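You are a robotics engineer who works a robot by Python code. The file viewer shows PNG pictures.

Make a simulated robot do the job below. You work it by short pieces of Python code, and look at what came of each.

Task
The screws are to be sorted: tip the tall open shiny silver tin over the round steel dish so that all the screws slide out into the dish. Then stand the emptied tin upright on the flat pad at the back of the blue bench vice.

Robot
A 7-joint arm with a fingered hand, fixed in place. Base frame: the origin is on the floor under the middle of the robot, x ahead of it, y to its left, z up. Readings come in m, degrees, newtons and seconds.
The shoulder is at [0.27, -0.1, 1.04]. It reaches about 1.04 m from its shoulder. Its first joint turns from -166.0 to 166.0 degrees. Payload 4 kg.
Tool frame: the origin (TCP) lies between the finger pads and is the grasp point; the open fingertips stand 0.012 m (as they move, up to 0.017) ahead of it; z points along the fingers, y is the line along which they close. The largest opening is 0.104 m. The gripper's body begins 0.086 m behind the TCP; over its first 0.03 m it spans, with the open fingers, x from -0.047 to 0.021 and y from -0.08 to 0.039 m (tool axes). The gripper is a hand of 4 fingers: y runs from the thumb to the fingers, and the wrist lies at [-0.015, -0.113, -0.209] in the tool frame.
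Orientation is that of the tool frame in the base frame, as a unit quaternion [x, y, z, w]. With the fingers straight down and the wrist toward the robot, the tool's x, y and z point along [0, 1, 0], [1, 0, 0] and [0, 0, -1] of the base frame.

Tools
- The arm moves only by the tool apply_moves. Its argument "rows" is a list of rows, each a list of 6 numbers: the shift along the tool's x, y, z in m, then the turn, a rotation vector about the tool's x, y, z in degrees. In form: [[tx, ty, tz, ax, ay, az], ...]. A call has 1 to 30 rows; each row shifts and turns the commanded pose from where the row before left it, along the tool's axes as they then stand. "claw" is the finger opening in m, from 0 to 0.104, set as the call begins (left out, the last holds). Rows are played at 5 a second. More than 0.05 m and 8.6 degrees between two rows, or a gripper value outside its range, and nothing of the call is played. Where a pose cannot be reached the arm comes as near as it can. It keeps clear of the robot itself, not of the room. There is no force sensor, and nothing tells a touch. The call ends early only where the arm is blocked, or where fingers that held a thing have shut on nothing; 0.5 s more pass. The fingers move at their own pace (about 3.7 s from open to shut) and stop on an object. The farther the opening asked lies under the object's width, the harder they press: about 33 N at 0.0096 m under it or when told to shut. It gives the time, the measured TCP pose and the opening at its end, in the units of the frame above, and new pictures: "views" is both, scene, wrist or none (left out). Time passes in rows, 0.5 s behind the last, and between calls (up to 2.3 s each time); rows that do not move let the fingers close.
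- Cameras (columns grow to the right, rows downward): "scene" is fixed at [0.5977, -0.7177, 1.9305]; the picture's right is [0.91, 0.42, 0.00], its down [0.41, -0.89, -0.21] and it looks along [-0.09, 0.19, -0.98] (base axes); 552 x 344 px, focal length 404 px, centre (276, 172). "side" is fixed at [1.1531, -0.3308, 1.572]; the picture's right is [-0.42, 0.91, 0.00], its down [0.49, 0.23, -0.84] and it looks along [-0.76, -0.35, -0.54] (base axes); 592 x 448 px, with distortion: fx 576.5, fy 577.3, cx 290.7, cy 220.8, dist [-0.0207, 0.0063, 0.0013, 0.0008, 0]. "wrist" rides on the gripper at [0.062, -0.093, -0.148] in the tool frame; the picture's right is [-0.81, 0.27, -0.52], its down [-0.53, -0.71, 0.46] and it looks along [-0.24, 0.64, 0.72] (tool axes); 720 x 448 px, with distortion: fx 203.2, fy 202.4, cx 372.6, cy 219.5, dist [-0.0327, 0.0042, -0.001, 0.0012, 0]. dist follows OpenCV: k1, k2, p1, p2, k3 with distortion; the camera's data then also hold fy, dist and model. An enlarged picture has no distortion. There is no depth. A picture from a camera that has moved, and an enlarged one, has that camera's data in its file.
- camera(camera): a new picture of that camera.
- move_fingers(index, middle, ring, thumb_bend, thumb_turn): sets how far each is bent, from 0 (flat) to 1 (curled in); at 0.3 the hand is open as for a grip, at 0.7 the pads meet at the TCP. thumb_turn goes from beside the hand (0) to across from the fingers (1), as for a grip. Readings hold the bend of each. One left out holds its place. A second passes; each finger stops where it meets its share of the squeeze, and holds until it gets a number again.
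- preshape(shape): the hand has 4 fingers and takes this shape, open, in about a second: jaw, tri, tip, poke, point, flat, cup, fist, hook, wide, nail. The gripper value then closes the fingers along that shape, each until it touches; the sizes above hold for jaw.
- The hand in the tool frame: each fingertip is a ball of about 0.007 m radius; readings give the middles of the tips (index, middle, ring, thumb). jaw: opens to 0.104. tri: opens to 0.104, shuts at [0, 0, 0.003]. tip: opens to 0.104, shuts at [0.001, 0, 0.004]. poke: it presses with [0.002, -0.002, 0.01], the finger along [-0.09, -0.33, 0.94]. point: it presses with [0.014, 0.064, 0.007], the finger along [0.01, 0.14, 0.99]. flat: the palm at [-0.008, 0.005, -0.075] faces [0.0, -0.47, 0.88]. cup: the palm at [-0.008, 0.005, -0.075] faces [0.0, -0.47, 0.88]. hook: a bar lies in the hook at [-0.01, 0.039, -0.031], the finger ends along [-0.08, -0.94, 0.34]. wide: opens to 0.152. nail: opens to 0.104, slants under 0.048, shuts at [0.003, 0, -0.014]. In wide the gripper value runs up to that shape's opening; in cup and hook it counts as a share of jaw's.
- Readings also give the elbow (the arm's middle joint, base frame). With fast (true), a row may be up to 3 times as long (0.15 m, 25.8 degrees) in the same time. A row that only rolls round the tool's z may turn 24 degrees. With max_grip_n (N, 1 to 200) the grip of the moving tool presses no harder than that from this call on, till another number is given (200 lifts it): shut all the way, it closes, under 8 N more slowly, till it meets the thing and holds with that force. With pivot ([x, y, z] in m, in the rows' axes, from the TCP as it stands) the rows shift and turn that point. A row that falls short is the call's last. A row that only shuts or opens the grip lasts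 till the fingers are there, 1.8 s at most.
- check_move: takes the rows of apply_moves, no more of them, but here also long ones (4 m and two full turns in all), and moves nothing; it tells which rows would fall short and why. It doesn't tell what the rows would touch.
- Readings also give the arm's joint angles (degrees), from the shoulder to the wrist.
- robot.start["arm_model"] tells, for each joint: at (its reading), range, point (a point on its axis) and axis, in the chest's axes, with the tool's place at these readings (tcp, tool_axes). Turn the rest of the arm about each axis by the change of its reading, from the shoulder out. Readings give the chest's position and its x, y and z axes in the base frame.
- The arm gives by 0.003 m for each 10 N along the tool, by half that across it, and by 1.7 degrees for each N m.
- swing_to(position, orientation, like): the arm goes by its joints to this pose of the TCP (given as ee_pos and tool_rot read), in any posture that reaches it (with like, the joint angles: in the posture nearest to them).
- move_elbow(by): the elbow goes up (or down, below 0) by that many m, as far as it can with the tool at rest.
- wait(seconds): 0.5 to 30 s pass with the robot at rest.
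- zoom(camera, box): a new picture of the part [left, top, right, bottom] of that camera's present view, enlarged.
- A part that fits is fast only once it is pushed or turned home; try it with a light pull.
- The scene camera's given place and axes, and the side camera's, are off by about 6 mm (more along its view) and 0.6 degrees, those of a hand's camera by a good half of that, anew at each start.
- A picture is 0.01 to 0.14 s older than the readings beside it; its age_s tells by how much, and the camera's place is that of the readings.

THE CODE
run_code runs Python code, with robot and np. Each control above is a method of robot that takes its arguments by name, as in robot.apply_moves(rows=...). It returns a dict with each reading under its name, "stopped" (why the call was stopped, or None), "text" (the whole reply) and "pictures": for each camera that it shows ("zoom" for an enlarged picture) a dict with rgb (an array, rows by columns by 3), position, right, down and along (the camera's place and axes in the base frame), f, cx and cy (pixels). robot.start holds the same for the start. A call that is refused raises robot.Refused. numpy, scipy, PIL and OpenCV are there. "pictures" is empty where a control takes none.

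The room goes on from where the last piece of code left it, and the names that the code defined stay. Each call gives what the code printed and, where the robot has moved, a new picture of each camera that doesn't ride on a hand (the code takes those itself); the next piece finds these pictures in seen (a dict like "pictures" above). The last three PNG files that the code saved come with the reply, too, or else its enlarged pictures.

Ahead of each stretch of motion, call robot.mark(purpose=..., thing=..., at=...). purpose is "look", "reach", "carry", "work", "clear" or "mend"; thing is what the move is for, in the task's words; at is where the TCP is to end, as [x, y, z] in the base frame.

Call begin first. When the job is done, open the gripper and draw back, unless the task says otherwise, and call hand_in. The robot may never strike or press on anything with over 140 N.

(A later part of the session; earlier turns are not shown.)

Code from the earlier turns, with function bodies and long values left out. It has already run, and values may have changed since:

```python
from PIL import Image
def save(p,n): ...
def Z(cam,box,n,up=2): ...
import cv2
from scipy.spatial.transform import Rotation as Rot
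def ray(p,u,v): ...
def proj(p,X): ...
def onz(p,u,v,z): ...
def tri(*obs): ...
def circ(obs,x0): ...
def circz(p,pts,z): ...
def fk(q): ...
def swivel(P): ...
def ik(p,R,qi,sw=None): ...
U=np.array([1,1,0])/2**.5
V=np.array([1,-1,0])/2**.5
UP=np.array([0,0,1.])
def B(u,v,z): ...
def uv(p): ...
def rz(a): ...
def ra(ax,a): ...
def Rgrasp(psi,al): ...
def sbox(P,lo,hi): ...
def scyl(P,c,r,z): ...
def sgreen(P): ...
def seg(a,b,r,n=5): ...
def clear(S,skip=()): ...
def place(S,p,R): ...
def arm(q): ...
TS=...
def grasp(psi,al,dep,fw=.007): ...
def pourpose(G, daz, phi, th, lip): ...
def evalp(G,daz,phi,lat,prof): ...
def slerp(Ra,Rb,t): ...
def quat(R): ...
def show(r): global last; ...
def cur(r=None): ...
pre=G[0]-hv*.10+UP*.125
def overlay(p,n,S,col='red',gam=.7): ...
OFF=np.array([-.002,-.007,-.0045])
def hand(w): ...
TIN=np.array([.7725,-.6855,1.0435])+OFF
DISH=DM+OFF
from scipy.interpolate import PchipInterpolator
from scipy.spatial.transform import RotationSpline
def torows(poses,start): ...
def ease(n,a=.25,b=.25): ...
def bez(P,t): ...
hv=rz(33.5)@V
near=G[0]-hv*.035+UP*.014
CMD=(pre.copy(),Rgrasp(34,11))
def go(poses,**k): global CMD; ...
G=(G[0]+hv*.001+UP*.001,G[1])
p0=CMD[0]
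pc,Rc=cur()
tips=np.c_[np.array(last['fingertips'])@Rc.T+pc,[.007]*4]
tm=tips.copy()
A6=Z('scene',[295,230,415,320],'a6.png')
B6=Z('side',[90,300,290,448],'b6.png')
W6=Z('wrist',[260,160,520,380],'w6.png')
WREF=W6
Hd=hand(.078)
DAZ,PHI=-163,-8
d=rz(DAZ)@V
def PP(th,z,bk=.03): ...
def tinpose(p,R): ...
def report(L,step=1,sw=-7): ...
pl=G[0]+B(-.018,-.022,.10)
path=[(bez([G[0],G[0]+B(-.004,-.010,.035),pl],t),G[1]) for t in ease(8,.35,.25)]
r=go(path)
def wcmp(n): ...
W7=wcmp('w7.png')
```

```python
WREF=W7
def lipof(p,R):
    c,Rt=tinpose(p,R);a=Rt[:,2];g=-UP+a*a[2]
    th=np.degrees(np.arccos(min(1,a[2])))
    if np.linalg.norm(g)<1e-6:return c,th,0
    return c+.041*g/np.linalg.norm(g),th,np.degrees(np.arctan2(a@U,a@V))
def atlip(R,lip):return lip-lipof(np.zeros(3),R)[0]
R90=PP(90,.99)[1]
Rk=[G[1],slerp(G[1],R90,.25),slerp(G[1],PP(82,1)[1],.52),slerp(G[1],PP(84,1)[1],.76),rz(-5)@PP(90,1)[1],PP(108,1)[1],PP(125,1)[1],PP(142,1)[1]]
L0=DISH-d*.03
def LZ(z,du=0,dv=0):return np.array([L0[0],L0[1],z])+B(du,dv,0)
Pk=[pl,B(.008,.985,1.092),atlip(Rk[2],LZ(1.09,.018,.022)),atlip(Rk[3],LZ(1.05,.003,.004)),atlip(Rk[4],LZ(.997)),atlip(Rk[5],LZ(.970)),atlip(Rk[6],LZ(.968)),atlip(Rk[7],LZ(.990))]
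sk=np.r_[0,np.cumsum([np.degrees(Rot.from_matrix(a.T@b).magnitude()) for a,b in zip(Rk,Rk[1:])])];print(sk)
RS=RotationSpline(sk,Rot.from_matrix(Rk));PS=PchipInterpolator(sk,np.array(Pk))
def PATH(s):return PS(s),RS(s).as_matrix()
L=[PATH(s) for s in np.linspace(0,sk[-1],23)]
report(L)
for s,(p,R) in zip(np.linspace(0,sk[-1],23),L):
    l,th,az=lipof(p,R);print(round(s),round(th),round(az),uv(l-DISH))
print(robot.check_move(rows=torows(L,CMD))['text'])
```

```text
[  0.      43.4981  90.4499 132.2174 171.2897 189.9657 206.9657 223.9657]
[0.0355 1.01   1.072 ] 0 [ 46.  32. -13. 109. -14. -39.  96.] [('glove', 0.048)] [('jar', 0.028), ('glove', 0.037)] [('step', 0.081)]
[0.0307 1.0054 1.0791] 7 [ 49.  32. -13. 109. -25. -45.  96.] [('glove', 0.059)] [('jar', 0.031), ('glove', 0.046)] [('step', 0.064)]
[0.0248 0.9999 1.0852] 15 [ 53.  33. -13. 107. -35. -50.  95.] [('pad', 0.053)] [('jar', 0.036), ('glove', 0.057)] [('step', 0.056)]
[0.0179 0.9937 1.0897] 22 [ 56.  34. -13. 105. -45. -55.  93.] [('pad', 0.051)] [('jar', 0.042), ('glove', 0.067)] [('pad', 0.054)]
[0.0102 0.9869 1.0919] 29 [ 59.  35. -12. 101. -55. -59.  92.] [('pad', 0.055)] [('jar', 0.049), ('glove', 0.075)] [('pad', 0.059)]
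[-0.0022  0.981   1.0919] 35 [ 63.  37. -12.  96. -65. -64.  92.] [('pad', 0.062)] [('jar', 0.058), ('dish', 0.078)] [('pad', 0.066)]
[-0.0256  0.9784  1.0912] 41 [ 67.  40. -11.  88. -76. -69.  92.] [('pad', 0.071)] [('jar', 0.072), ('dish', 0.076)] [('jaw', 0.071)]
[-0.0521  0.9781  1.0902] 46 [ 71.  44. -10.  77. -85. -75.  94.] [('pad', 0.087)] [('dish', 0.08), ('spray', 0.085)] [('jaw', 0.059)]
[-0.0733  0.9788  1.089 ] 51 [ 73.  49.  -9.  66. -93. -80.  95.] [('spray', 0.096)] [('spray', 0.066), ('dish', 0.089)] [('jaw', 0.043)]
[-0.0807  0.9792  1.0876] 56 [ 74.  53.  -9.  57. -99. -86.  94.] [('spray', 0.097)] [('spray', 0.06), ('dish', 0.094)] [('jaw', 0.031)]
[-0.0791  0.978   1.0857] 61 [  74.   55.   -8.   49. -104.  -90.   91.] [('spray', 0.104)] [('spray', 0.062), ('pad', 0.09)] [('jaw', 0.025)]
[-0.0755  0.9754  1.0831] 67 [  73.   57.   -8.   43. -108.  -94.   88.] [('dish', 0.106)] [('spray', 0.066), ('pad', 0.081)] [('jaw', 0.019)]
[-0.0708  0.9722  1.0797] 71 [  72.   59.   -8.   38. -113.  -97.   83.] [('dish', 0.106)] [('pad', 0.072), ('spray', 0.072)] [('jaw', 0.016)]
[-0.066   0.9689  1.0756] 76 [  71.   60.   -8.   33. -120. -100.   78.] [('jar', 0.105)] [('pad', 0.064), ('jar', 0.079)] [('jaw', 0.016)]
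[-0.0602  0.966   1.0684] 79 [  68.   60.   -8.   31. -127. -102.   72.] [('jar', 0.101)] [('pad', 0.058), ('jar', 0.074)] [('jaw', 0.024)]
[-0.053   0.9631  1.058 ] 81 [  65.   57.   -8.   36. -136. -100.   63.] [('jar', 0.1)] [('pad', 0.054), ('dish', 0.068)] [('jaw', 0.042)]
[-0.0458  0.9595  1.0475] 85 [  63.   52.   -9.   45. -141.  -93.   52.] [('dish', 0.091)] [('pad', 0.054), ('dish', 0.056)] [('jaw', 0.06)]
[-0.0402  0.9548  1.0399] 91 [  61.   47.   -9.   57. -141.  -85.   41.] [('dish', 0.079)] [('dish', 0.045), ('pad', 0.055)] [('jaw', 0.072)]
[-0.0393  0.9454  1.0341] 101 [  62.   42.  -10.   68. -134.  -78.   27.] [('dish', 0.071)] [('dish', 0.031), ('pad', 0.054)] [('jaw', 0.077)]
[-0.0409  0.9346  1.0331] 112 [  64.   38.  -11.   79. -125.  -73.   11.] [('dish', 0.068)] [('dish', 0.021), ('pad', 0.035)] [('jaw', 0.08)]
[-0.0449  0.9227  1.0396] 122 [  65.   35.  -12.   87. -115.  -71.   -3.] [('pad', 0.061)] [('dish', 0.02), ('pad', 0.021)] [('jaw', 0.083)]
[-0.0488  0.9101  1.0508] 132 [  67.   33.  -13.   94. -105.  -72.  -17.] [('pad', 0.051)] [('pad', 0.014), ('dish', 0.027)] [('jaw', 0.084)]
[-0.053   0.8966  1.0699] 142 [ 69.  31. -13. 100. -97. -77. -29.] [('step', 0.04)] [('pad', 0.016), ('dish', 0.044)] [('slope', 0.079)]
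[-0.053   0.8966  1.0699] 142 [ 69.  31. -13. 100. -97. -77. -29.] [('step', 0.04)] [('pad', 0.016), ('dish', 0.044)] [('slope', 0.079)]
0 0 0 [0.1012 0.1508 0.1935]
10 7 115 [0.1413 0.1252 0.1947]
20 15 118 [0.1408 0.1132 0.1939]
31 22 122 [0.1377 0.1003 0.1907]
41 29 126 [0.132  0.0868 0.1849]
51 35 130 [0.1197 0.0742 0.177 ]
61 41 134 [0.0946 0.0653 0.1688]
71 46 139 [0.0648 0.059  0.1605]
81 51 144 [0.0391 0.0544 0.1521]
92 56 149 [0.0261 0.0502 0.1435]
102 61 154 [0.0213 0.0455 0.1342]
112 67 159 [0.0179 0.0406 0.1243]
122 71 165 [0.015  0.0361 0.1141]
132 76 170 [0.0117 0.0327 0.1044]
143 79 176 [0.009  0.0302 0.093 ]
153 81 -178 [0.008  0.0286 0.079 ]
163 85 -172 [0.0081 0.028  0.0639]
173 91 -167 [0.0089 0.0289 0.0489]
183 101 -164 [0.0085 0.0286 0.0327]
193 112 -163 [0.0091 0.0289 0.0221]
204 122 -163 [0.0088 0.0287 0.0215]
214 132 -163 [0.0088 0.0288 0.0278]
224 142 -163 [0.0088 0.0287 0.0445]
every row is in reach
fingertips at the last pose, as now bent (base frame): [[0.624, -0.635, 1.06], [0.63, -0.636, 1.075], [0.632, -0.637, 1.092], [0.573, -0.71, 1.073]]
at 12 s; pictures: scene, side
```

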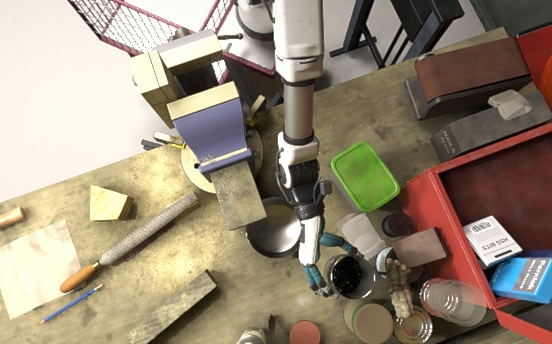

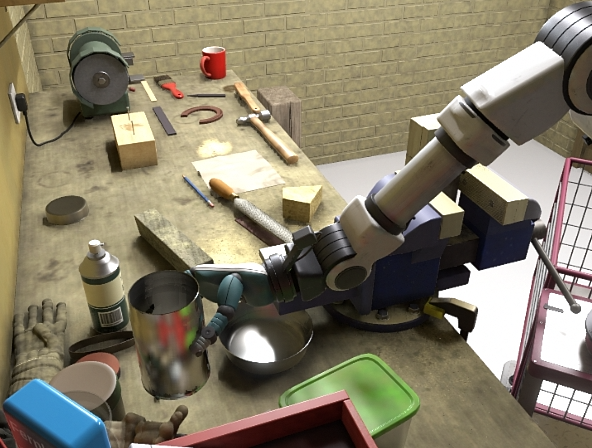

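```python
thk=np.array([0,30,58,78,92,108,125,142.]);yk=np.array([0,40,86,128,155,168,171.5,171.5]);phk=np.array([25,18,8,-1,-6,-8,-8,-8.])
Rk=[pourpose(G,y+f+33.5,f,t,np.zeros(3))[3] for t,y,f in zip(thk,yk,phk)]
Pk=[pl,B(-.008,.985,1.087),atlip(Rk[2],LZ(1.08,.028,.02)),atlip(Rk[3],LZ(1.035,.006,.002)),atlip(Rk[4],LZ(.993,.002)),atlip(Rk[5],LZ(.970)),atlip(Rk[6],LZ(.969)),atlip(Rk[7],LZ(.992))]
sk=np.r_[0,np.cumsum([np.degrees(Rot.from_matrix(a.T@b).magnitude()) for a,b in zip(Rk,Rk[1:])])];print(sk)
RS=RotationSpline(sk,Rot.from_matrix(Rk));PS=PchipInterpolator(sk,np.array(Pk))
L=[PATH(s) for s in np.linspace(0,sk[-1],23)]
report(L);print();report(L,3,15)
for s,(p,R) in zip(np.linspace(0,sk[-1],23),L):
    l,th,az=lipof(p,R);print(round(s),round(th),round(az),uv(l-DISH))
print(robot.check_move(rows=torows(L,CMD))['text'])
```

```text
[  0.      49.6284 101.3331 143.52   170.3784 189.6789 207.0329 224.0329]
[0.0355 1.01   1.072 ] 0 [ 46.  32. -13. 109. -14. -39.  96.] [('glove', 0.048)] [('jar', 0.028), ('glove', 0.037)] [('step', 0.081)]
[0.0293 1.005  1.0768] 6 [ 50.  31. -13. 107. -32. -39. 102.] [('glove', 0.062)] [('jar', 0.036), ('glove', 0.048)] [('step', 0.077)]
[0.0213 1.     1.081 ] 13 [ 53.  31. -13. 104. -49. -39. 109.] [('jar', 0.069)] [('jar', 0.045), ('glove', 0.059)] [('pad', 0.087)]
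[0.012  0.995  1.0843] 19 [ 56.  32. -13.  99. -67. -41. 116.] [('jar', 0.075)] [('jar', 0.055), ('glove', 0.069)] [('jaw', 0.1)]
[0.0017 0.9898 1.0864] 25 [ 59.  33. -13.  93. -82. -44. 121.] [('jar', 0.08)] [('jar', 0.064), ('dish', 0.074)] [('jaw', 0.095)]
[-0.0095  0.9843  1.087 ] 31 [ 61.  34. -12.  88. -94. -49. 123.] [('jar', 0.085)] [('dish', 0.069), ('jar', 0.074)] [('jaw', 0.089)]
[-0.0262  0.9778  1.0867] 37 [  64.   36.  -11.   81. -103.  -55.  123.] [('jar', 0.094)] [('dish', 0.065), ('jar', 0.087)] [('jaw', 0.082)]
[-0.0477  0.971   1.0859] 42 [  66.   39.  -11.   74. -111.  -61.  121.] [('pad', 0.098)] [('dish', 0.063), ('spray', 0.095)] [('jaw', 0.074)]
[-0.069   0.9648  1.0848] 48 [  68.   42.  -10.   67. -117.  -67.  118.] [('pad', 0.09)] [('dish', 0.065), ('spray', 0.079)] [('jaw', 0.066)]
[-0.0851  0.9604  1.0833] 53 [  70.   45.  -10.   60. -122.  -73.  114.] [('pad', 0.088)] [('spray', 0.069), ('dish', 0.071)] [('jaw', 0.059)]
[-0.0911  0.9588  1.0817] 58 [  70.   47.   -9.   55. -126.  -78.  108.] [('pad', 0.089)] [('spray', 0.065), ('dish', 0.079)] [('jaw', 0.054)]
[-0.0895  0.9594  1.0792] 63 [  69.   49.   -9.   50. -129.  -81.  102.] [('pad', 0.093)] [('spray', 0.067), ('pad', 0.076)] [('jaw', 0.051)]
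[-0.0856  0.9606  1.0753] 68 [  68.   50.   -9.   48. -132.  -84.   95.] [('pad', 0.097)] [('pad', 0.068), ('spray', 0.069)] [('jaw', 0.051)]
[-0.0803  0.9619  1.0704] 73 [  67.   50.   -9.   46. -135.  -85.   87.] [('pad', 0.102)] [('pad', 0.06), ('spray', 0.071)] [('jaw', 0.053)]
[-0.0747  0.9628  1.0647] 78 [  66.   50.   -9.   47. -137.  -86.   78.] [('jar', 0.105)] [('pad', 0.053), ('spray', 0.073)] [('jaw', 0.056)]
[-0.0667  0.9622  1.056 ] 82 [  64.   49.   -9.   50. -138.  -85.   68.] [('jar', 0.101)] [('pad', 0.05), ('dish', 0.065)] [('jaw', 0.061)]
[-0.0562  0.9594  1.045 ] 87 [  63.   47.   -9.   55. -138.  -82.   56.] [('dish', 0.089)] [('pad', 0.051), ('dish', 0.053)] [('jaw', 0.069)]
[-0.0486  0.9539  1.0379] 94 [  62.   44.  -10.   63. -137.  -78.   43.] [('dish', 0.079)] [('dish', 0.041), ('pad', 0.053)] [('jaw', 0.074)]
[-0.0446  0.9451  1.0336] 102 [  62.   40.  -10.   72. -132.  -74.   28.] [('dish', 0.071)] [('dish', 0.03), ('pad', 0.048)] [('jaw', 0.079)]
[-0.043   0.9352  1.0333] 112 [  63.   37.  -11.   80. -124.  -71.   12.] [('dish', 0.069)] [('dish', 0.021), ('pad', 0.035)] [('jaw', 0.082)]
[-0.0452  0.9228  1.0404] 122 [  65.   35.  -12.   88. -114.  -71.   -3.] [('pad', 0.062)] [('dish', 0.021), ('pad', 0.022)] [('jaw', 0.083)]
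[-0.0485  0.91    1.0522] 132 [  67.   33.  -13.   94. -105.  -73.  -16.] [('pad', 0.052)] [('pad', 0.015), ('dish', 0.028)] [('jaw', 0.084)]
[-0.053   0.8966  1.0719] 142 [ 69.  31. -13. 100. -97. -77. -28.] [('step', 0.041)] [('pad', 0.017), ('dish', 0.046)] [('slope', 0.08)]
[-0.053   0.8966  1.0719] 142 [ 69.  31. -13. 100. -97. -77. -28.] [('step', 0.041)] [('pad', 0.017), ('dish', 0.046)] [('slope', 0.08)]

[0.0355 1.01   1.072 ] 0 [ 77.  34.  27. 109.  -2. -37.  66.] [('glove', 0.048)] [('jar', 0.028), ('glove', 0.037)] [('jaw', 0.077)]
[0.012  0.995  1.0843] 19 [ 85.  34.  27.  99. -70. -24. 104.] [('jar', 0.075)] [('jar', 0.055), ('glove', 0.069)] [('jaw', 0.07)]
[-0.0262  0.9778  1.0867] 37 [  86.   38.   24.   81. -125.  -41.  132.] [('jar', 0.094)] [('dish', 0.065), ('jar', 0.087)] [('jaw', 0.058)]
[-0.0851  0.9604  1.0833] 53 [  84.   46.   20.   60. -144.  -65.  122.] [('pad', 0.088)] [('spray', 0.069), ('dish', 0.071)] [('jaw', 0.038)]
[-0.0856  0.9606  1.0753] 68 [  79.   51.   19.   48. -153.  -78.  103.] [('pad', 0.097)] [('pad', 0.068), ('spray', 0.069)] [('jaw', 0.033)]
[-0.0667  0.9622  1.056 ] 82 [  76.   50.   19.   50. -159.  -80.   76.] [('jar', 0.101)] [('pad', 0.05), ('dish', 0.065)] [('jaw', 0.041)]
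[-0.0446  0.9451  1.0336] 102 [  81.   41.   22.   72. -153.  -66.   39.] [('dish', 0.071)] [('dish', 0.03), ('pad', 0.048)] [('jaw', 0.055)]
[-0.0485  0.91    1.0522] 132 [  94.   34.   26.   94. -122.  -57.   -9.] [('pad', 0.052)] [('pad', 0.015), ('dish', 0.028)] [('jaw', 0.062)]
[-0.053   0.8966  1.0719] 142 [  99.   33.   28.  100. -112.  -60.  -24.] [('step', 0.041)] [('pad', 0.017), ('dish', 0.046)] [('jaw', 0.065)]
0 0 0 [0.1012 0.1508 0.1935]
10 6 74 [0.1415 0.1587 0.1932]
20 13 77 [0.1409 0.1521 0.1915]
31 19 82 [0.1382 0.1437 0.1882]
41 25 87 [0.1334 0.1333 0.1833]
51 31 92 [0.1265 0.1206 0.1767]
61 37 99 [0.1123 0.1055 0.1689]
71 42 106 [0.0912 0.089  0.1606]
81 48 113 [0.0682 0.0729 0.1519]
92 53 120 [0.0482 0.0588 0.143 ]
102 58 128 [0.0365 0.0483 0.1341]
112 63 135 [0.0306 0.0412 0.1245]
122 68 143 [0.0256 0.0361 0.1138]
132 73 151 [0.0207 0.0328 0.1025]
143 78 160 [0.0153 0.0308 0.0906]
153 82 168 [0.0118 0.0296 0.076 ]
163 87 177 [0.0115 0.0289 0.0586]
173 94 -176 [0.0102 0.0286 0.0439]
183 102 -169 [0.0087 0.0282 0.0309]
193 112 -165 [0.0089 0.029  0.0222]
204 122 -163 [0.0087 0.0287 0.0223]
214 132 -163 [0.0091 0.0288 0.0292]
224 142 -163 [0.0088 0.0287 0.0465]
every row is in reach
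fingertips at the last pose, as now bent (base frame): [[0.624, -0.635, 1.062], [0.63, -0.637, 1.078], [0.632, -0.638, 1.094], [0.573, -0.71, 1.075]]
at 12 s; pictures: scene, side
```

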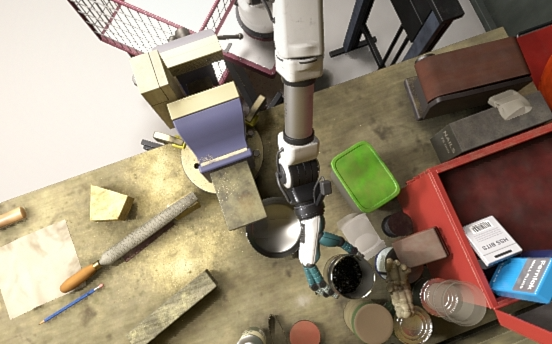

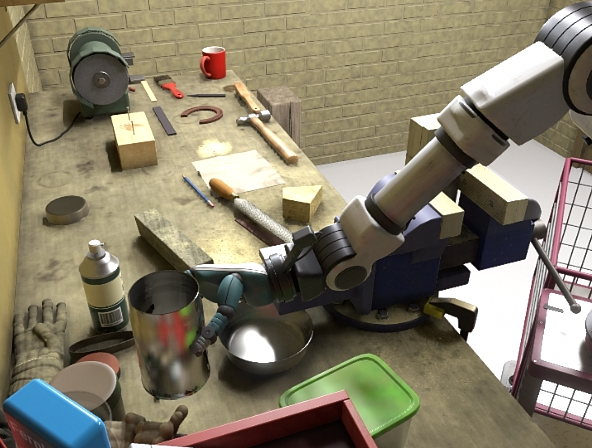

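```python
s1=116
path=[PATH(s1*t) for t in ease(24,.18,.2)]
robot.mark(purpose='carry',thing='tall open shiny silver tin',at=path[-1][0].tolist())
r=go(path);print(r['fingertips'])
W8=wcmp('w8.png')
def look(boxA=[200,180,400,330],boxB=[90,210,370,420]):
    pc,Rc=cur();c,Rt=tinpose(pc,Rc);S=place(np.r_[TS[:36],TS[-36:]],c-OFF,Rt)
    A=Z('scene',boxA,'a8.png');Bb=Z('side',boxB,'b8.png');overlay(A,'a8.png',S);overlay(Bb,'b8.png',S);return A,Bb
A8,B8=look()
```

```text
{'stopped': None, 't': 17.3, 'ee_pos': [0.6154, -0.7408, 1.0755], 'tool_rot': [0.692, 0.717, 0.082, -0.028], 'width': 0.0774, 'joint angles': [67.5, 48.8, -12.0, 50.3, -128.1, -83.1, 98.2], 'elbow': [0.3927, -0.4208, 1.2929], 'bend': [0.4, 0.39, 0.4, 0.45, 0.99]} swivel -9
err [-0.001   0.0002 -0.0023] [ 0.0239 -0.0493  0.2451]
[[0.0063, 0.0459, 0.004], [-0.0115, 0.0472, 0.0038], [-0.0278, 0.0462, 0.0012], [0.0, -0.045, 0.0031]]
w8.png (1440, 900) 803.4 649.0 239.4
a8.png (1104, 688) 1850.8 442.0 -36.6
b8.png (1184, 900) 2428.8 849.6 52.8
at 18 s; pictures: scene, side, w8.png, a8.png, b8.png
```

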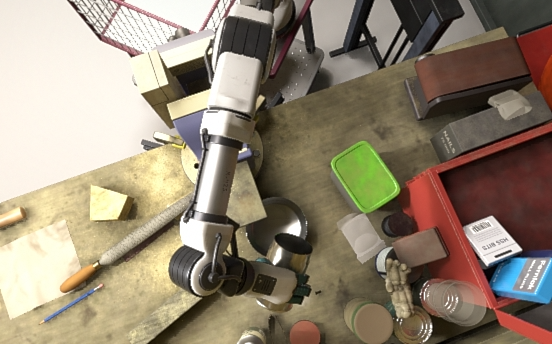

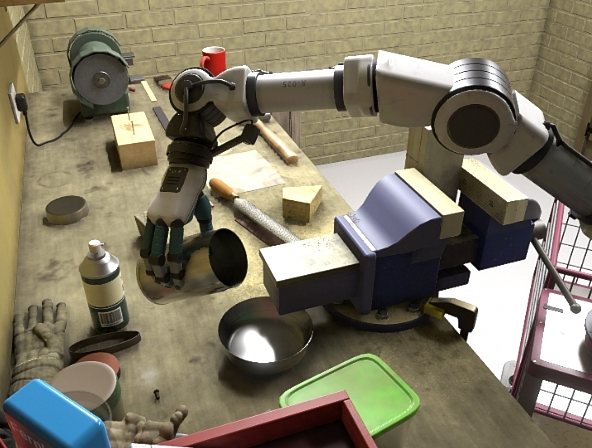

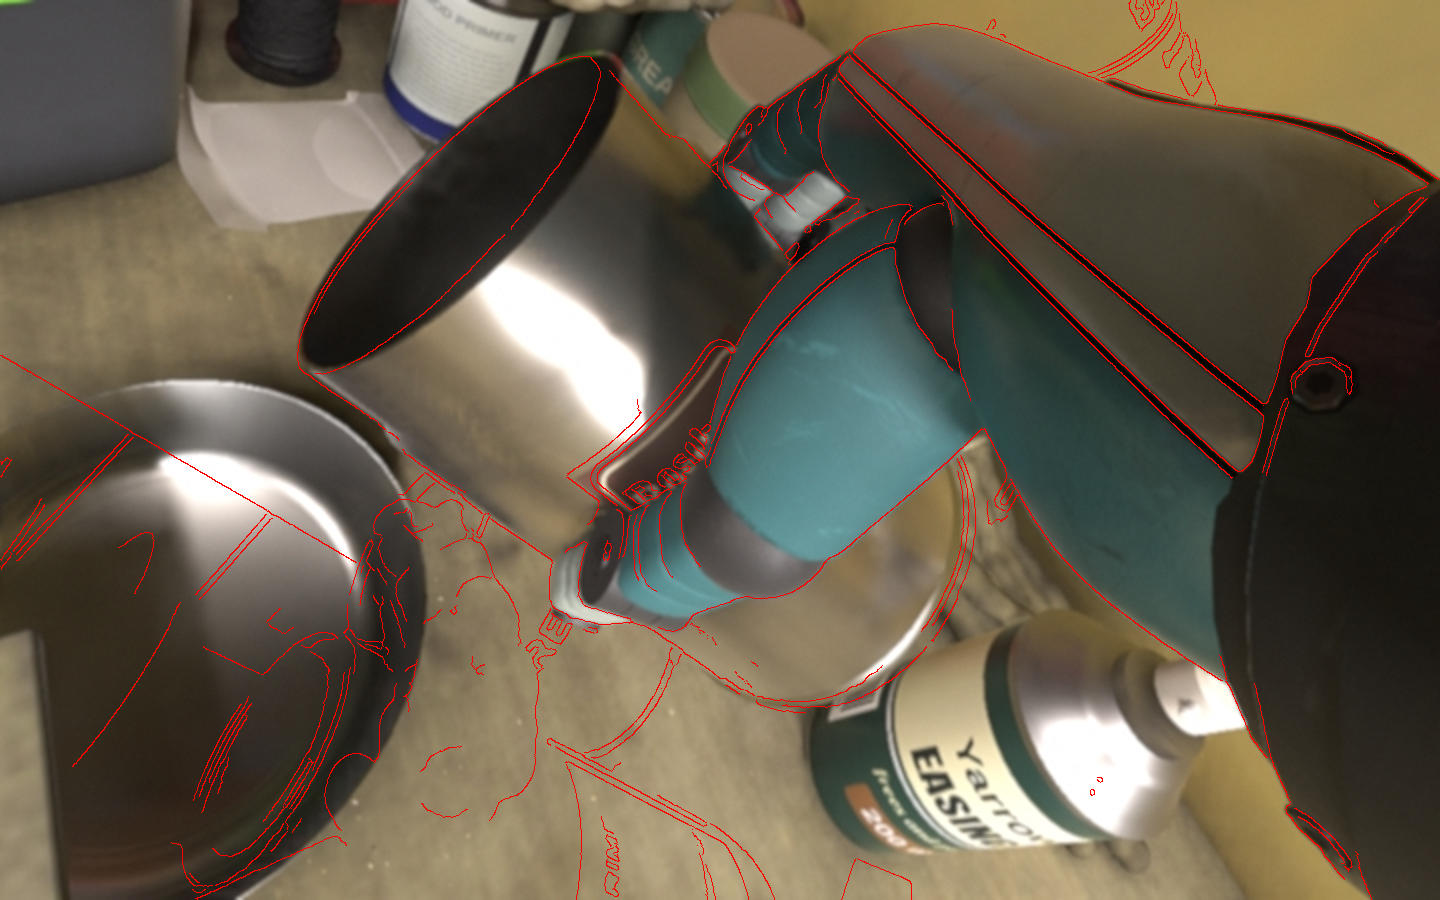

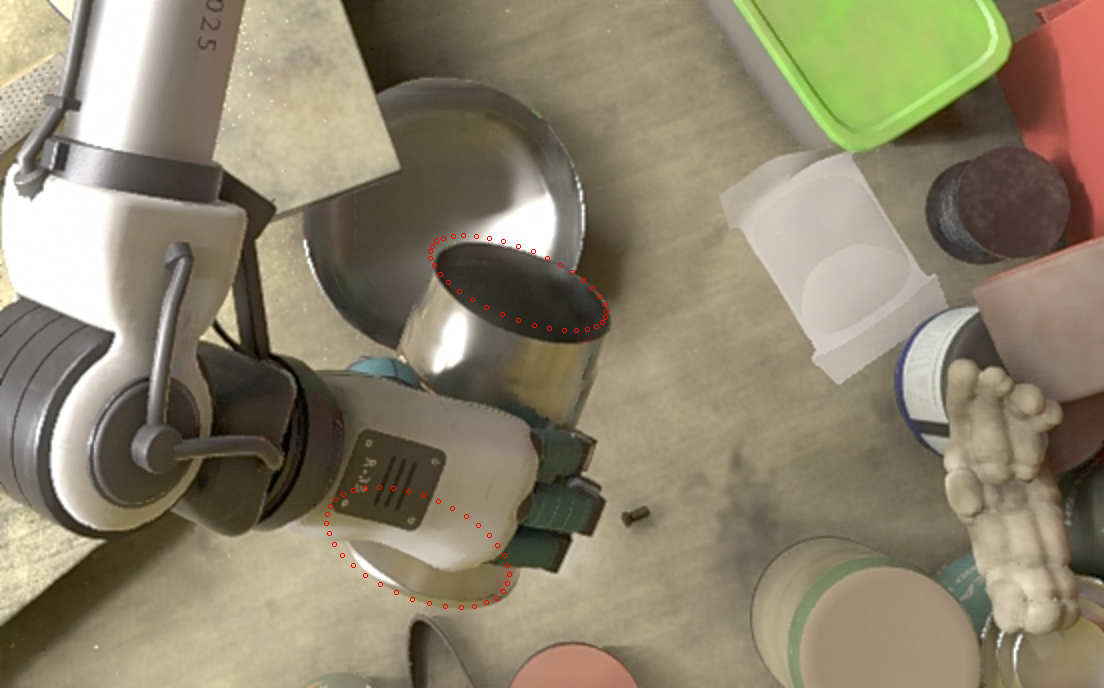

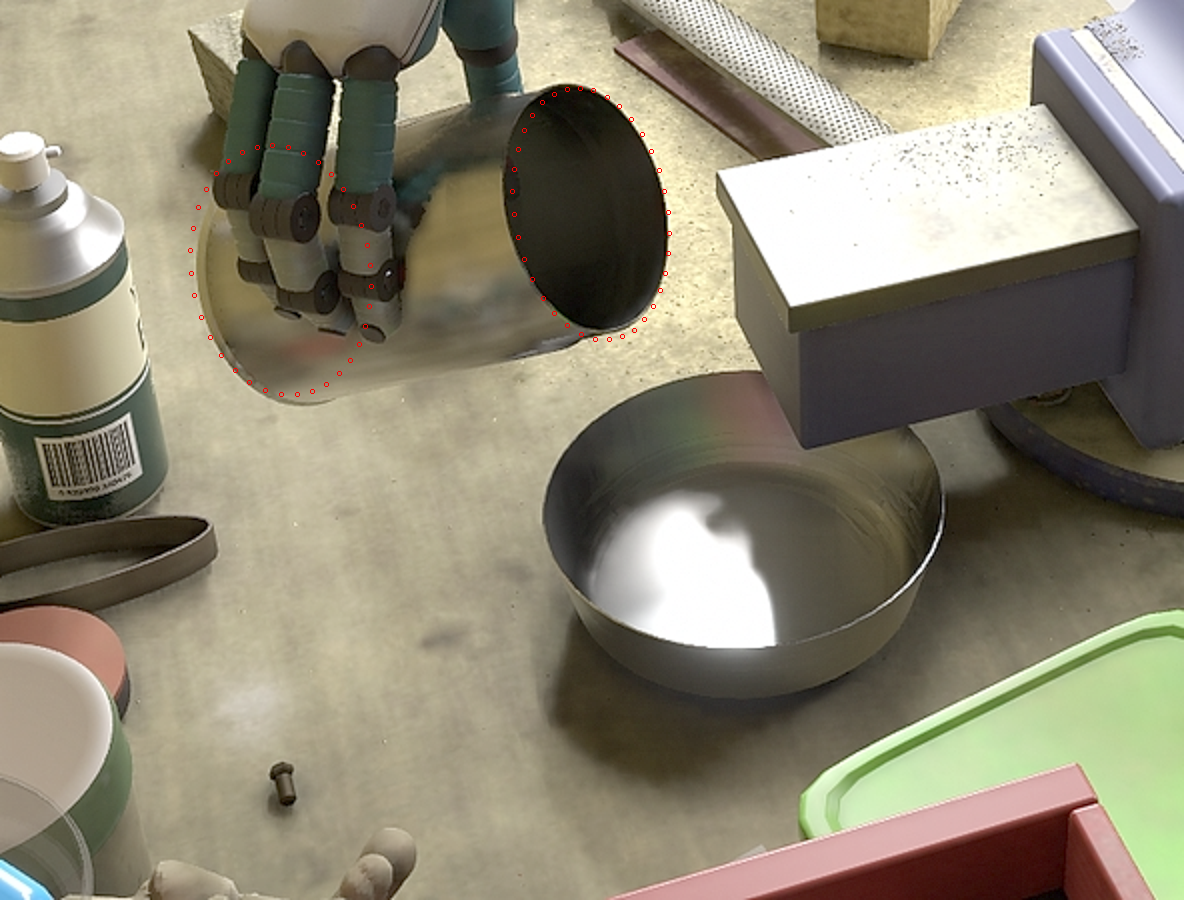

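```python
ADJ=PchipInterpolator([116,145,170,190,205,224.1],np.array([np.zeros(3),d*.005-UP*.016,d*.006-UP*.014,d*.005-UP*.006,d*.001-UP*.002,np.zeros(3)]))
def PATH2(s):p,R=PATH(s);return p+ADJ(s),R
s2=180
path=[PATH2(s1+(s2-s1)*t) for t in ease(20,.15,.45)]
report(path,4)
robot.mark(purpose='work',thing='tip the tin over the round steel dish',at=PATH2(sk[-1])[0].tolist())
r=go(path);print(r['fingertips'])
W9=wcmp('w8.png');A9,B9=look()
```

```text
[-0.0879  0.9597  1.0768] 66 [  69.   49.   -9.   49. -131.  -83.   99.] [('pad', 0.094)] [('spray', 0.068), ('pad', 0.072)] [('jaw', 0.051)]
[-0.0815  0.9586  1.0585] 73 [  67.   50.   -9.   49. -135.  -84.   86.] [('pad', 0.095)] [('pad', 0.05), ('dish', 0.067)] [('jaw', 0.054)]
[-0.0707  0.9574  1.0427] 81 [  65.   49.   -9.   52. -138.  -83.   68.] [('dish', 0.089)] [('pad', 0.043), ('dish', 0.052)] [('jaw', 0.061)]
[-0.0538  0.9516  1.0267] 90 [  63.   45.  -10.   62. -138.  -79.   48.] [('dish', 0.068)] [('dish', 0.033), ('pad', 0.046)] [('jaw', 0.072)]
[-0.0482  0.9447  1.0242] 97 [  62.   42.  -10.   69. -134.  -75.   35.] [('dish', 0.062)] [('dish', 0.024), ('pad', 0.044)] [('jaw', 0.076)]
[-0.0473  0.9427  1.0243] 99 [  62.   41.  -10.   71. -133.  -74.   31.] [('dish', 0.062)] [('dish', 0.022), ('pad', 0.043)] [('jaw', 0.077)]
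{'stopped': None, 't': 22.3, 'ee_pos': [0.6334, -0.7001, 1.023], 'tool_rot': [0.3, 0.927, -0.127, 0.186], 'width': 0.0775, 'joint angles': [66.8, 40.3, -2.5, 71.5, -138.3, -71.6, 33.9], 'elbow': [0.3876, -0.381, 1.337], 'bend': [0.4, 0.39, 0.4, 0.45, 0.99]} swivel -2
err [ 0.0003 -0.     -0.0013] [ 0.2032  0.2593 -0.1079]
[[0.0063, 0.0459, 0.004], [-0.0115, 0.0472, 0.0038], [-0.0264, 0.0456, 0.0001], [0.0, -0.045, 0.0031]]
w8.png (1440, 900) 803.4 649.0 239.4
a8.png (1104, 688) 1850.8 442.0 -36.6
b8.png (1184, 900) 2428.8 849.6 52.8
at 22 s; pictures: scene, side, w8.png, a8.png, b8.png
```

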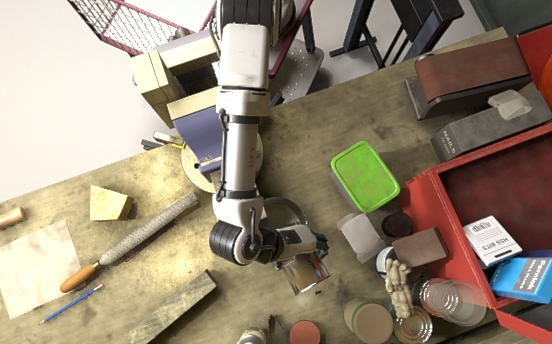

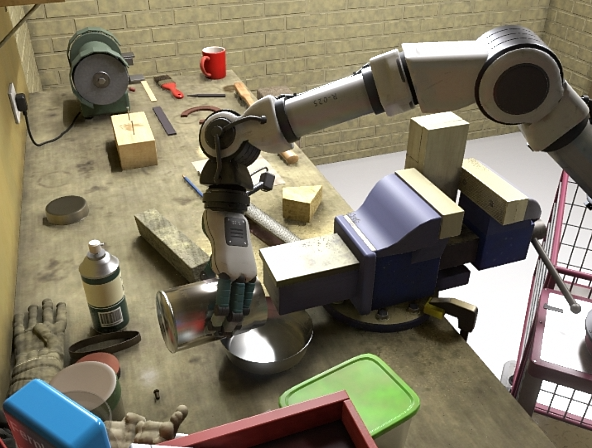

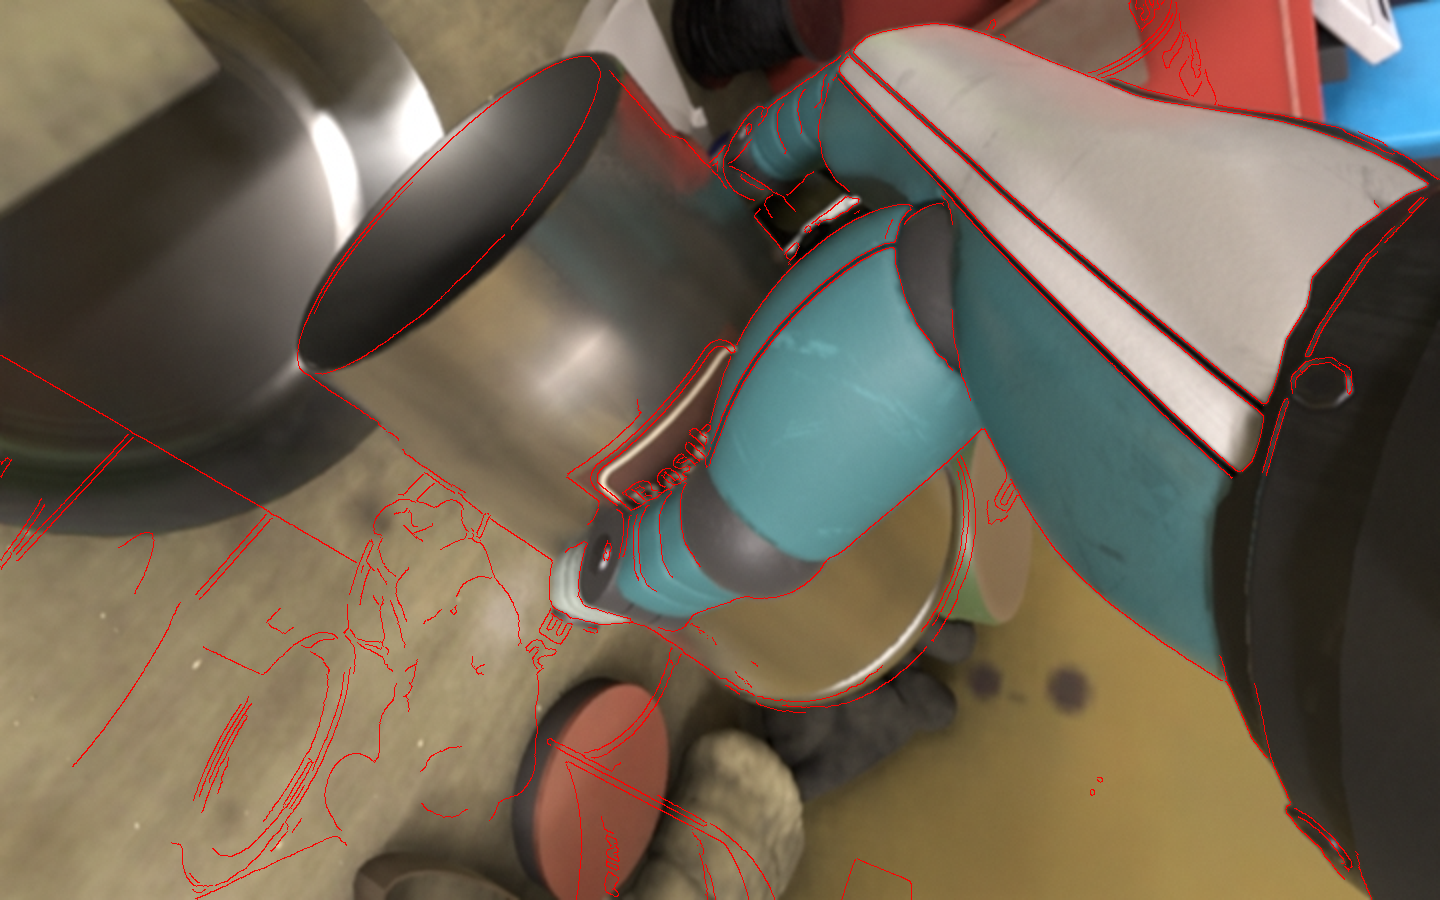

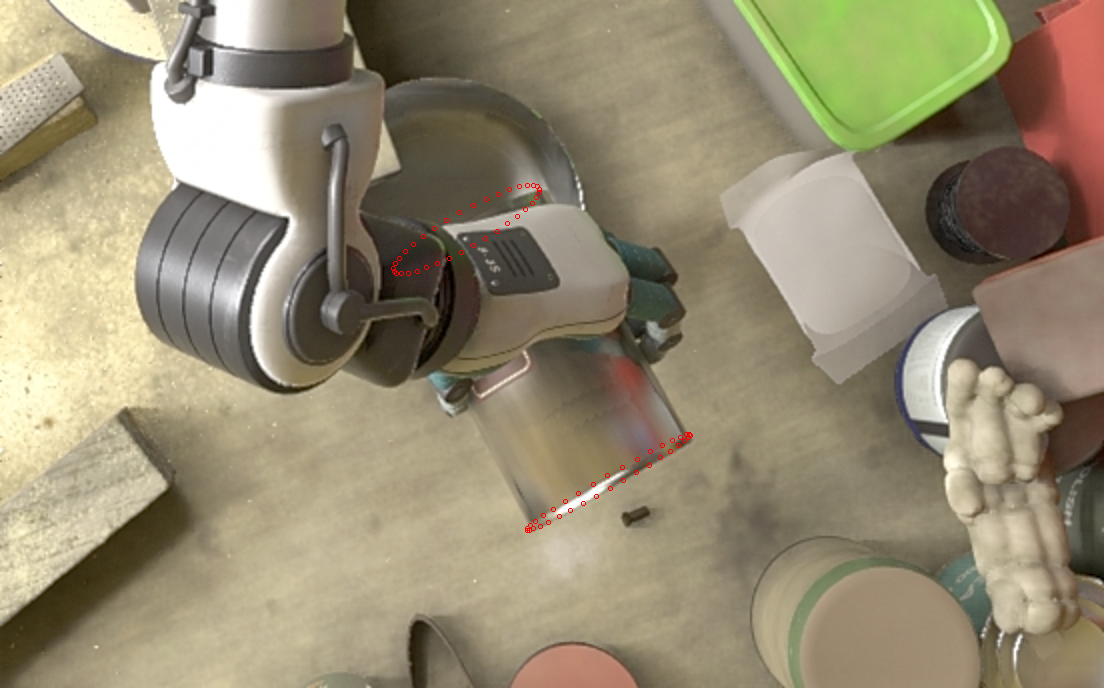

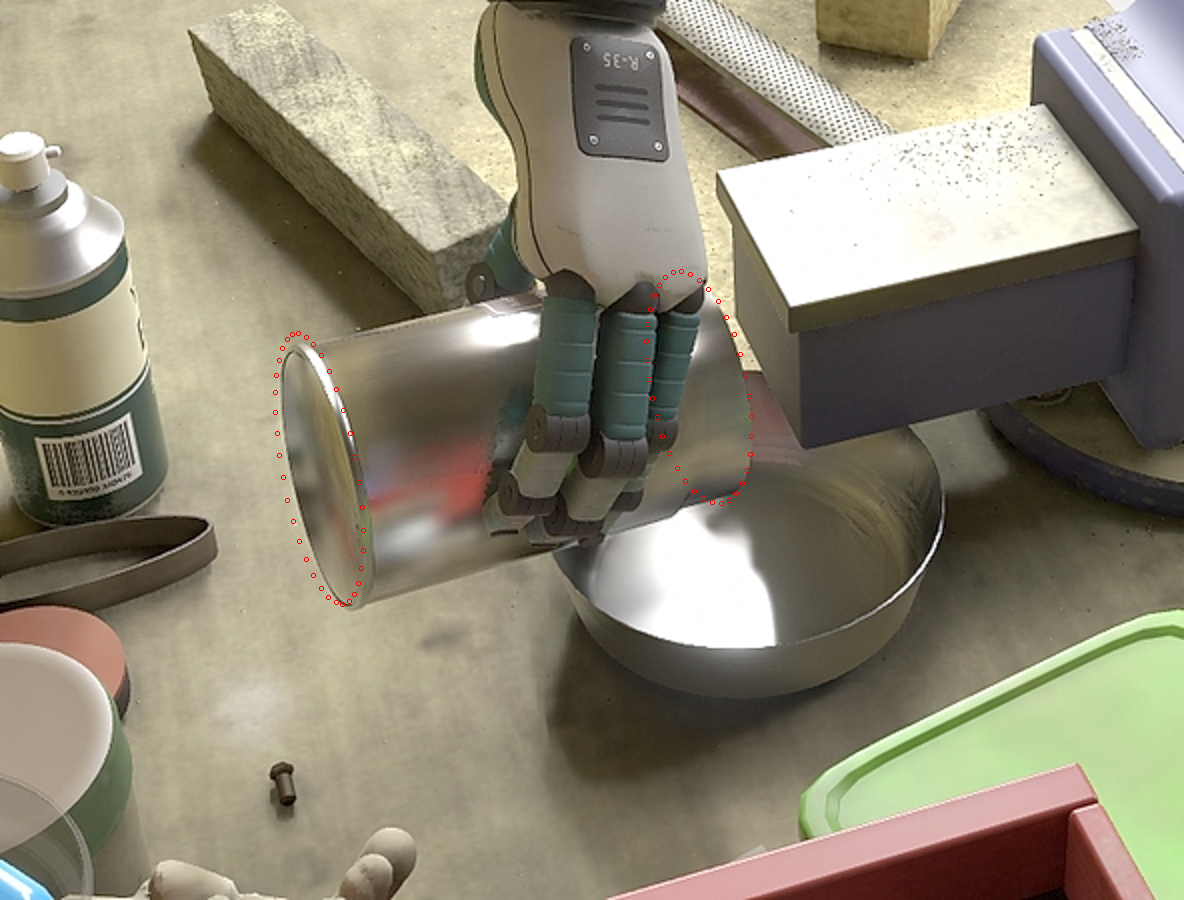

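```python
s3=202
path=[PATH2(s2+(s3-s2)*t) for t in ease(22,.1,.1)]
report(path,6)
r=go(path);print(r['fingertips'])
W9=Z('wrist',[200,110,460,330],'w8.png');A9,B9=look()
```

```text
[-0.0472  0.9425  1.0243] 100 [  62.   41.  -10.   71. -133.  -74.   31.] [('dish', 0.062)] [('dish', 0.022), ('pad', 0.043)] [('jaw', 0.077)]
[-0.0454  0.9369  1.0255] 105 [  63.   39.  -11.   76. -129.  -72.   22.] [('dish', 0.061)] [('dish', 0.019), ('pad', 0.037)] [('jaw', 0.08)]
[-0.0442  0.9312  1.0282] 111 [  63.   37.  -11.   81. -124.  -71.   12.] [('dish', 0.063)] [('dish', 0.016), ('pad', 0.029)] [('jaw', 0.081)]
[-0.0447  0.9255  1.0341] 118 [  64.   35.  -12.   85. -118.  -70.    2.] [('pad', 0.062)] [('dish', 0.017), ('pad', 0.023)] [('jaw', 0.083)]
[-0.0452  0.9234  1.0363] 120 [  65.   35.  -12.   87. -116.  -71.   -1.] [('pad', 0.06)] [('dish', 0.018), ('pad', 0.021)] [('jaw', 0.083)]
{'stopped': None, 't': 27.2, 'ee_pos': [0.6215, -0.6841, 1.0359], 'tool_rot': [0.233, 0.888, -0.164, 0.36], 'width': 0.0755, 'joint angles': [76.3, 34.0, 5.2, 87.3, -124.4, -64.2, 3.0], 'elbow': [0.3365, -0.3615, 1.3686], 'bend': [0.4, 0.39, 0.41, 0.47, 0.99]} swivel 3
err [ 0.0005  0.0008 -0.0004] [-0.0795  0.0677  0.0688]
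[[0.0063, 0.0459, 0.004], [-0.0115, 0.0472, 0.0038], [-0.0264, 0.0456, 0.0001], [0.0009, -0.0445, 0.003]]
w8.png (1440, 900) 800.6 897.8 446.2
a8.png (1104, 688) 1850.8 442.0 -36.6
b8.png (1184, 900) 2428.8 849.6 52.8
at 28 s; pictures: scene, side, w8.png, a8.png, b8.png
```

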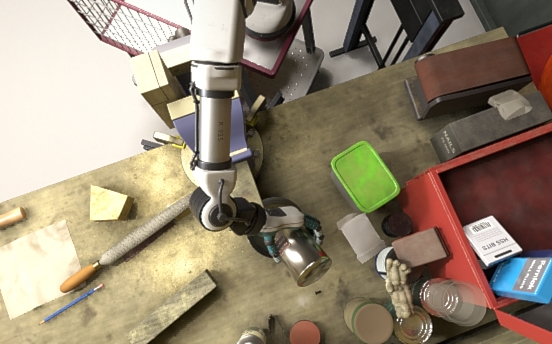

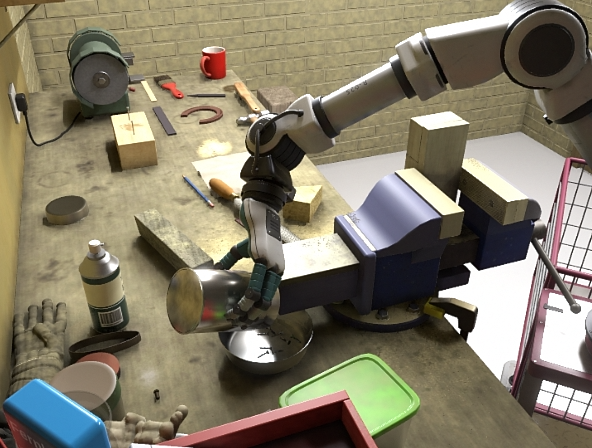

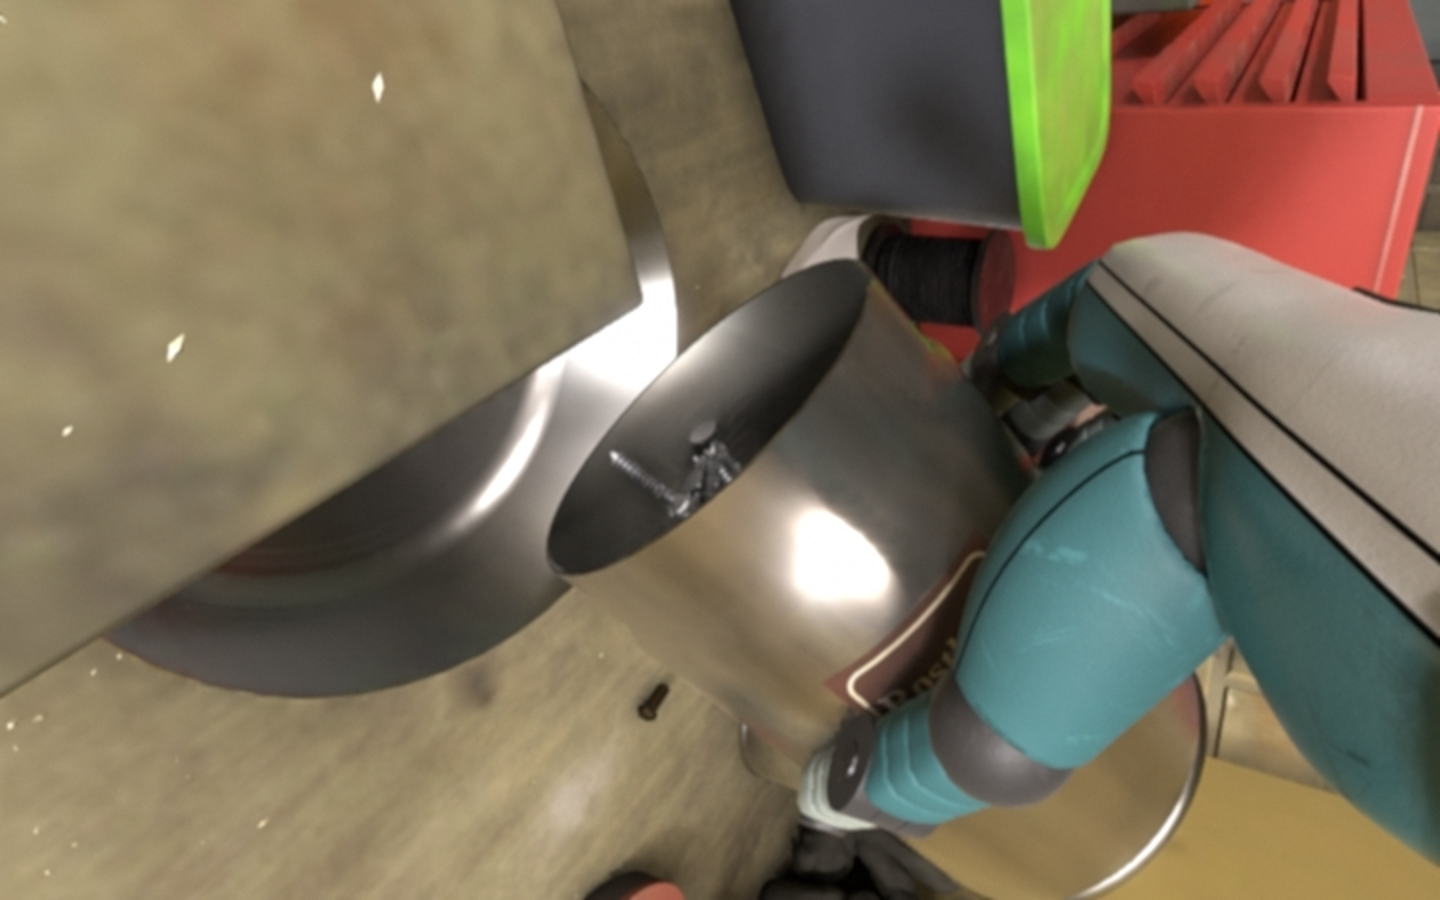

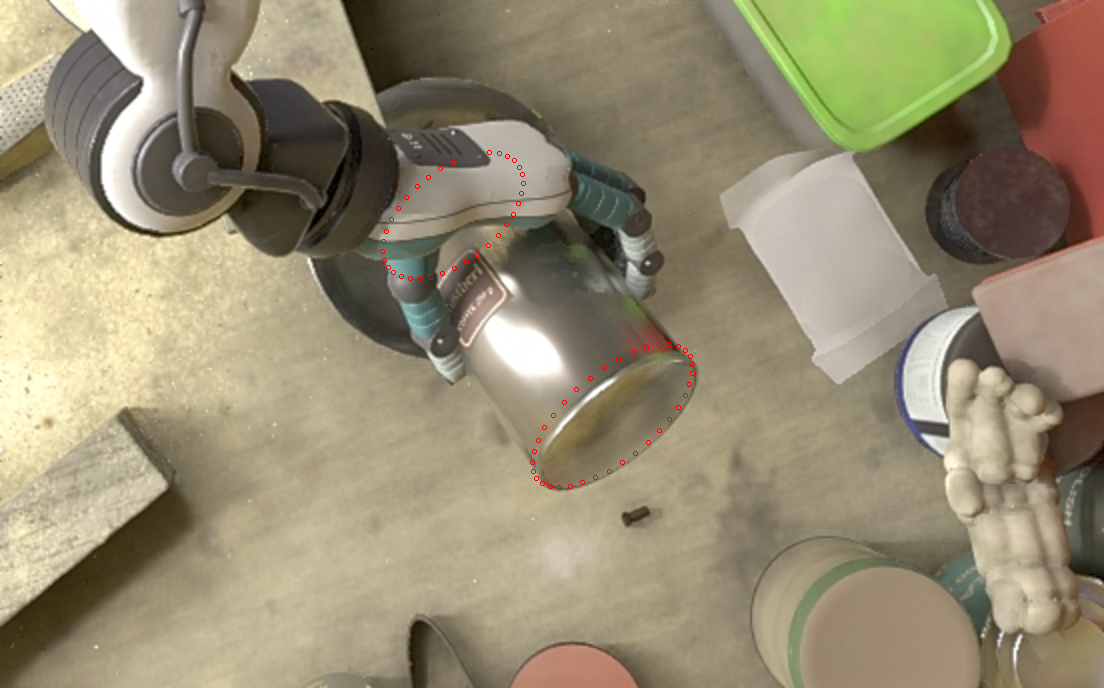

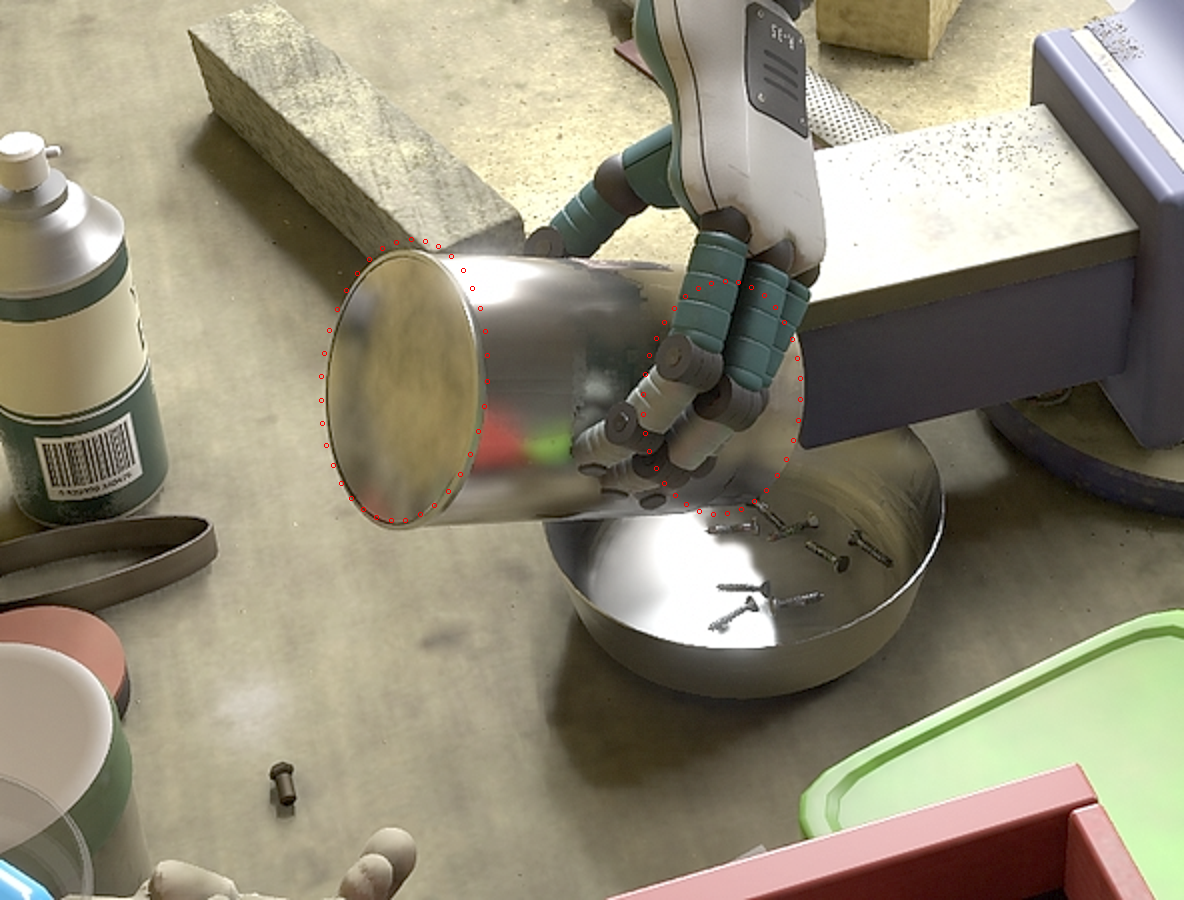

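```python
s4=215
path=[PATH2(s3+(s4-s3)*t) for t in ease(18,.1,.1)]
report(path,6)
r=go(path);print(r['fingertips'])
W9=Z('wrist',[200,110,460,330],'w8.png');A9,B9=look()
print('further');report([PP(142,.992),PP(150,1.002),PP(155,1.01),PP(160,1.02)])
```

```text
[-0.0452  0.9232  1.0366] 120 [  65.   35.  -12.   87. -116.  -71.   -1.] [('pad', 0.06)] [('dish', 0.018), ('pad', 0.021)] [('jaw', 0.083)]
[-0.0464  0.918   1.0416] 125 [  66.   34.  -12.   90. -111.  -71.   -7.] [('pad', 0.057)] [('pad', 0.017), ('dish', 0.021)] [('jaw', 0.083)]
[-0.0478  0.9123  1.0479] 130 [  67.   33.  -13.   93. -107.  -72.  -14.] [('pad', 0.054)] [('pad', 0.015), ('dish', 0.025)] [('jaw', 0.084)]
[-0.049   0.9083  1.0534] 133 [  67.   32.  -13.   95. -104.  -73.  -18.] [('pad', 0.05)] [('pad', 0.014), ('dish', 0.029)] [('jaw', 0.085)]
{'stopped': None, 't': 31.7, 'ee_pos': [0.6076, -0.6767, 1.0522], 'tool_rot': [0.225, 0.84, -0.184, 0.457], 'width': 0.0754, 'joint angles': [84.1, 31.8, 10.8, 95.5, -113.5, -63.3, -14.6], 'elbow': [0.3024, -0.3559, 1.3787], 'bend': [0.4, 0.39, 0.4, 0.47, 0.99]} swivel 6
err [-0.      0.0002 -0.0012] [ 0.1084  0.368  -0.0513]
[[0.0063, 0.0459, 0.004], [-0.0115, 0.0472, 0.0038], [-0.0264, 0.0456, 0.0001], [-0.0005, -0.0449, 0.0019]]
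w8.png (1440, 900) 800.6 897.8 446.2
a8.png (1104, 688) 1850.8 442.0 -36.6
b8.png (1184, 900) 2428.8 849.6 52.8
further
[-0.053   0.8966  1.0719] 142 [ 69.  31. -13. 100. -97. -77. -28.] [('step', 0.041)] [('pad', 0.017), ('dish', 0.046)] [('slope', 0.08)]
[-0.0562  0.8859  1.082 ] 150 [ 70.  31. -13. 103. -91. -81. -37.] [('step', 0.024)] [('pad', 0.017), ('dish', 0.056)] [('slope', 0.052)]
[-0.0583  0.8792  1.0893] 155 [ 71.  31. -13. 105. -88. -85. -42.] [('step', 0.017)] [('pad', 0.019), ('dish', 0.064)] [('slope', 0.036)]
[-0.0603  0.8726  1.098 ] 160 [ 72.  31. -13. 107. -85. -88. -47.] [('step', 0.012)] [('pad', 0.023), ('dish', 0.074)] [('slope', 0.022)]
[-0.0603  0.8726  1.098 ] 160 [ 72.  31. -13. 107. -85. -88. -47.] [('step', 0.012)] [('pad', 0.023), ('dish', 0.074)] [('slope', 0.022)]
at 32 s; pictures: scene, side, w8.png, a8.png, b8.png
```

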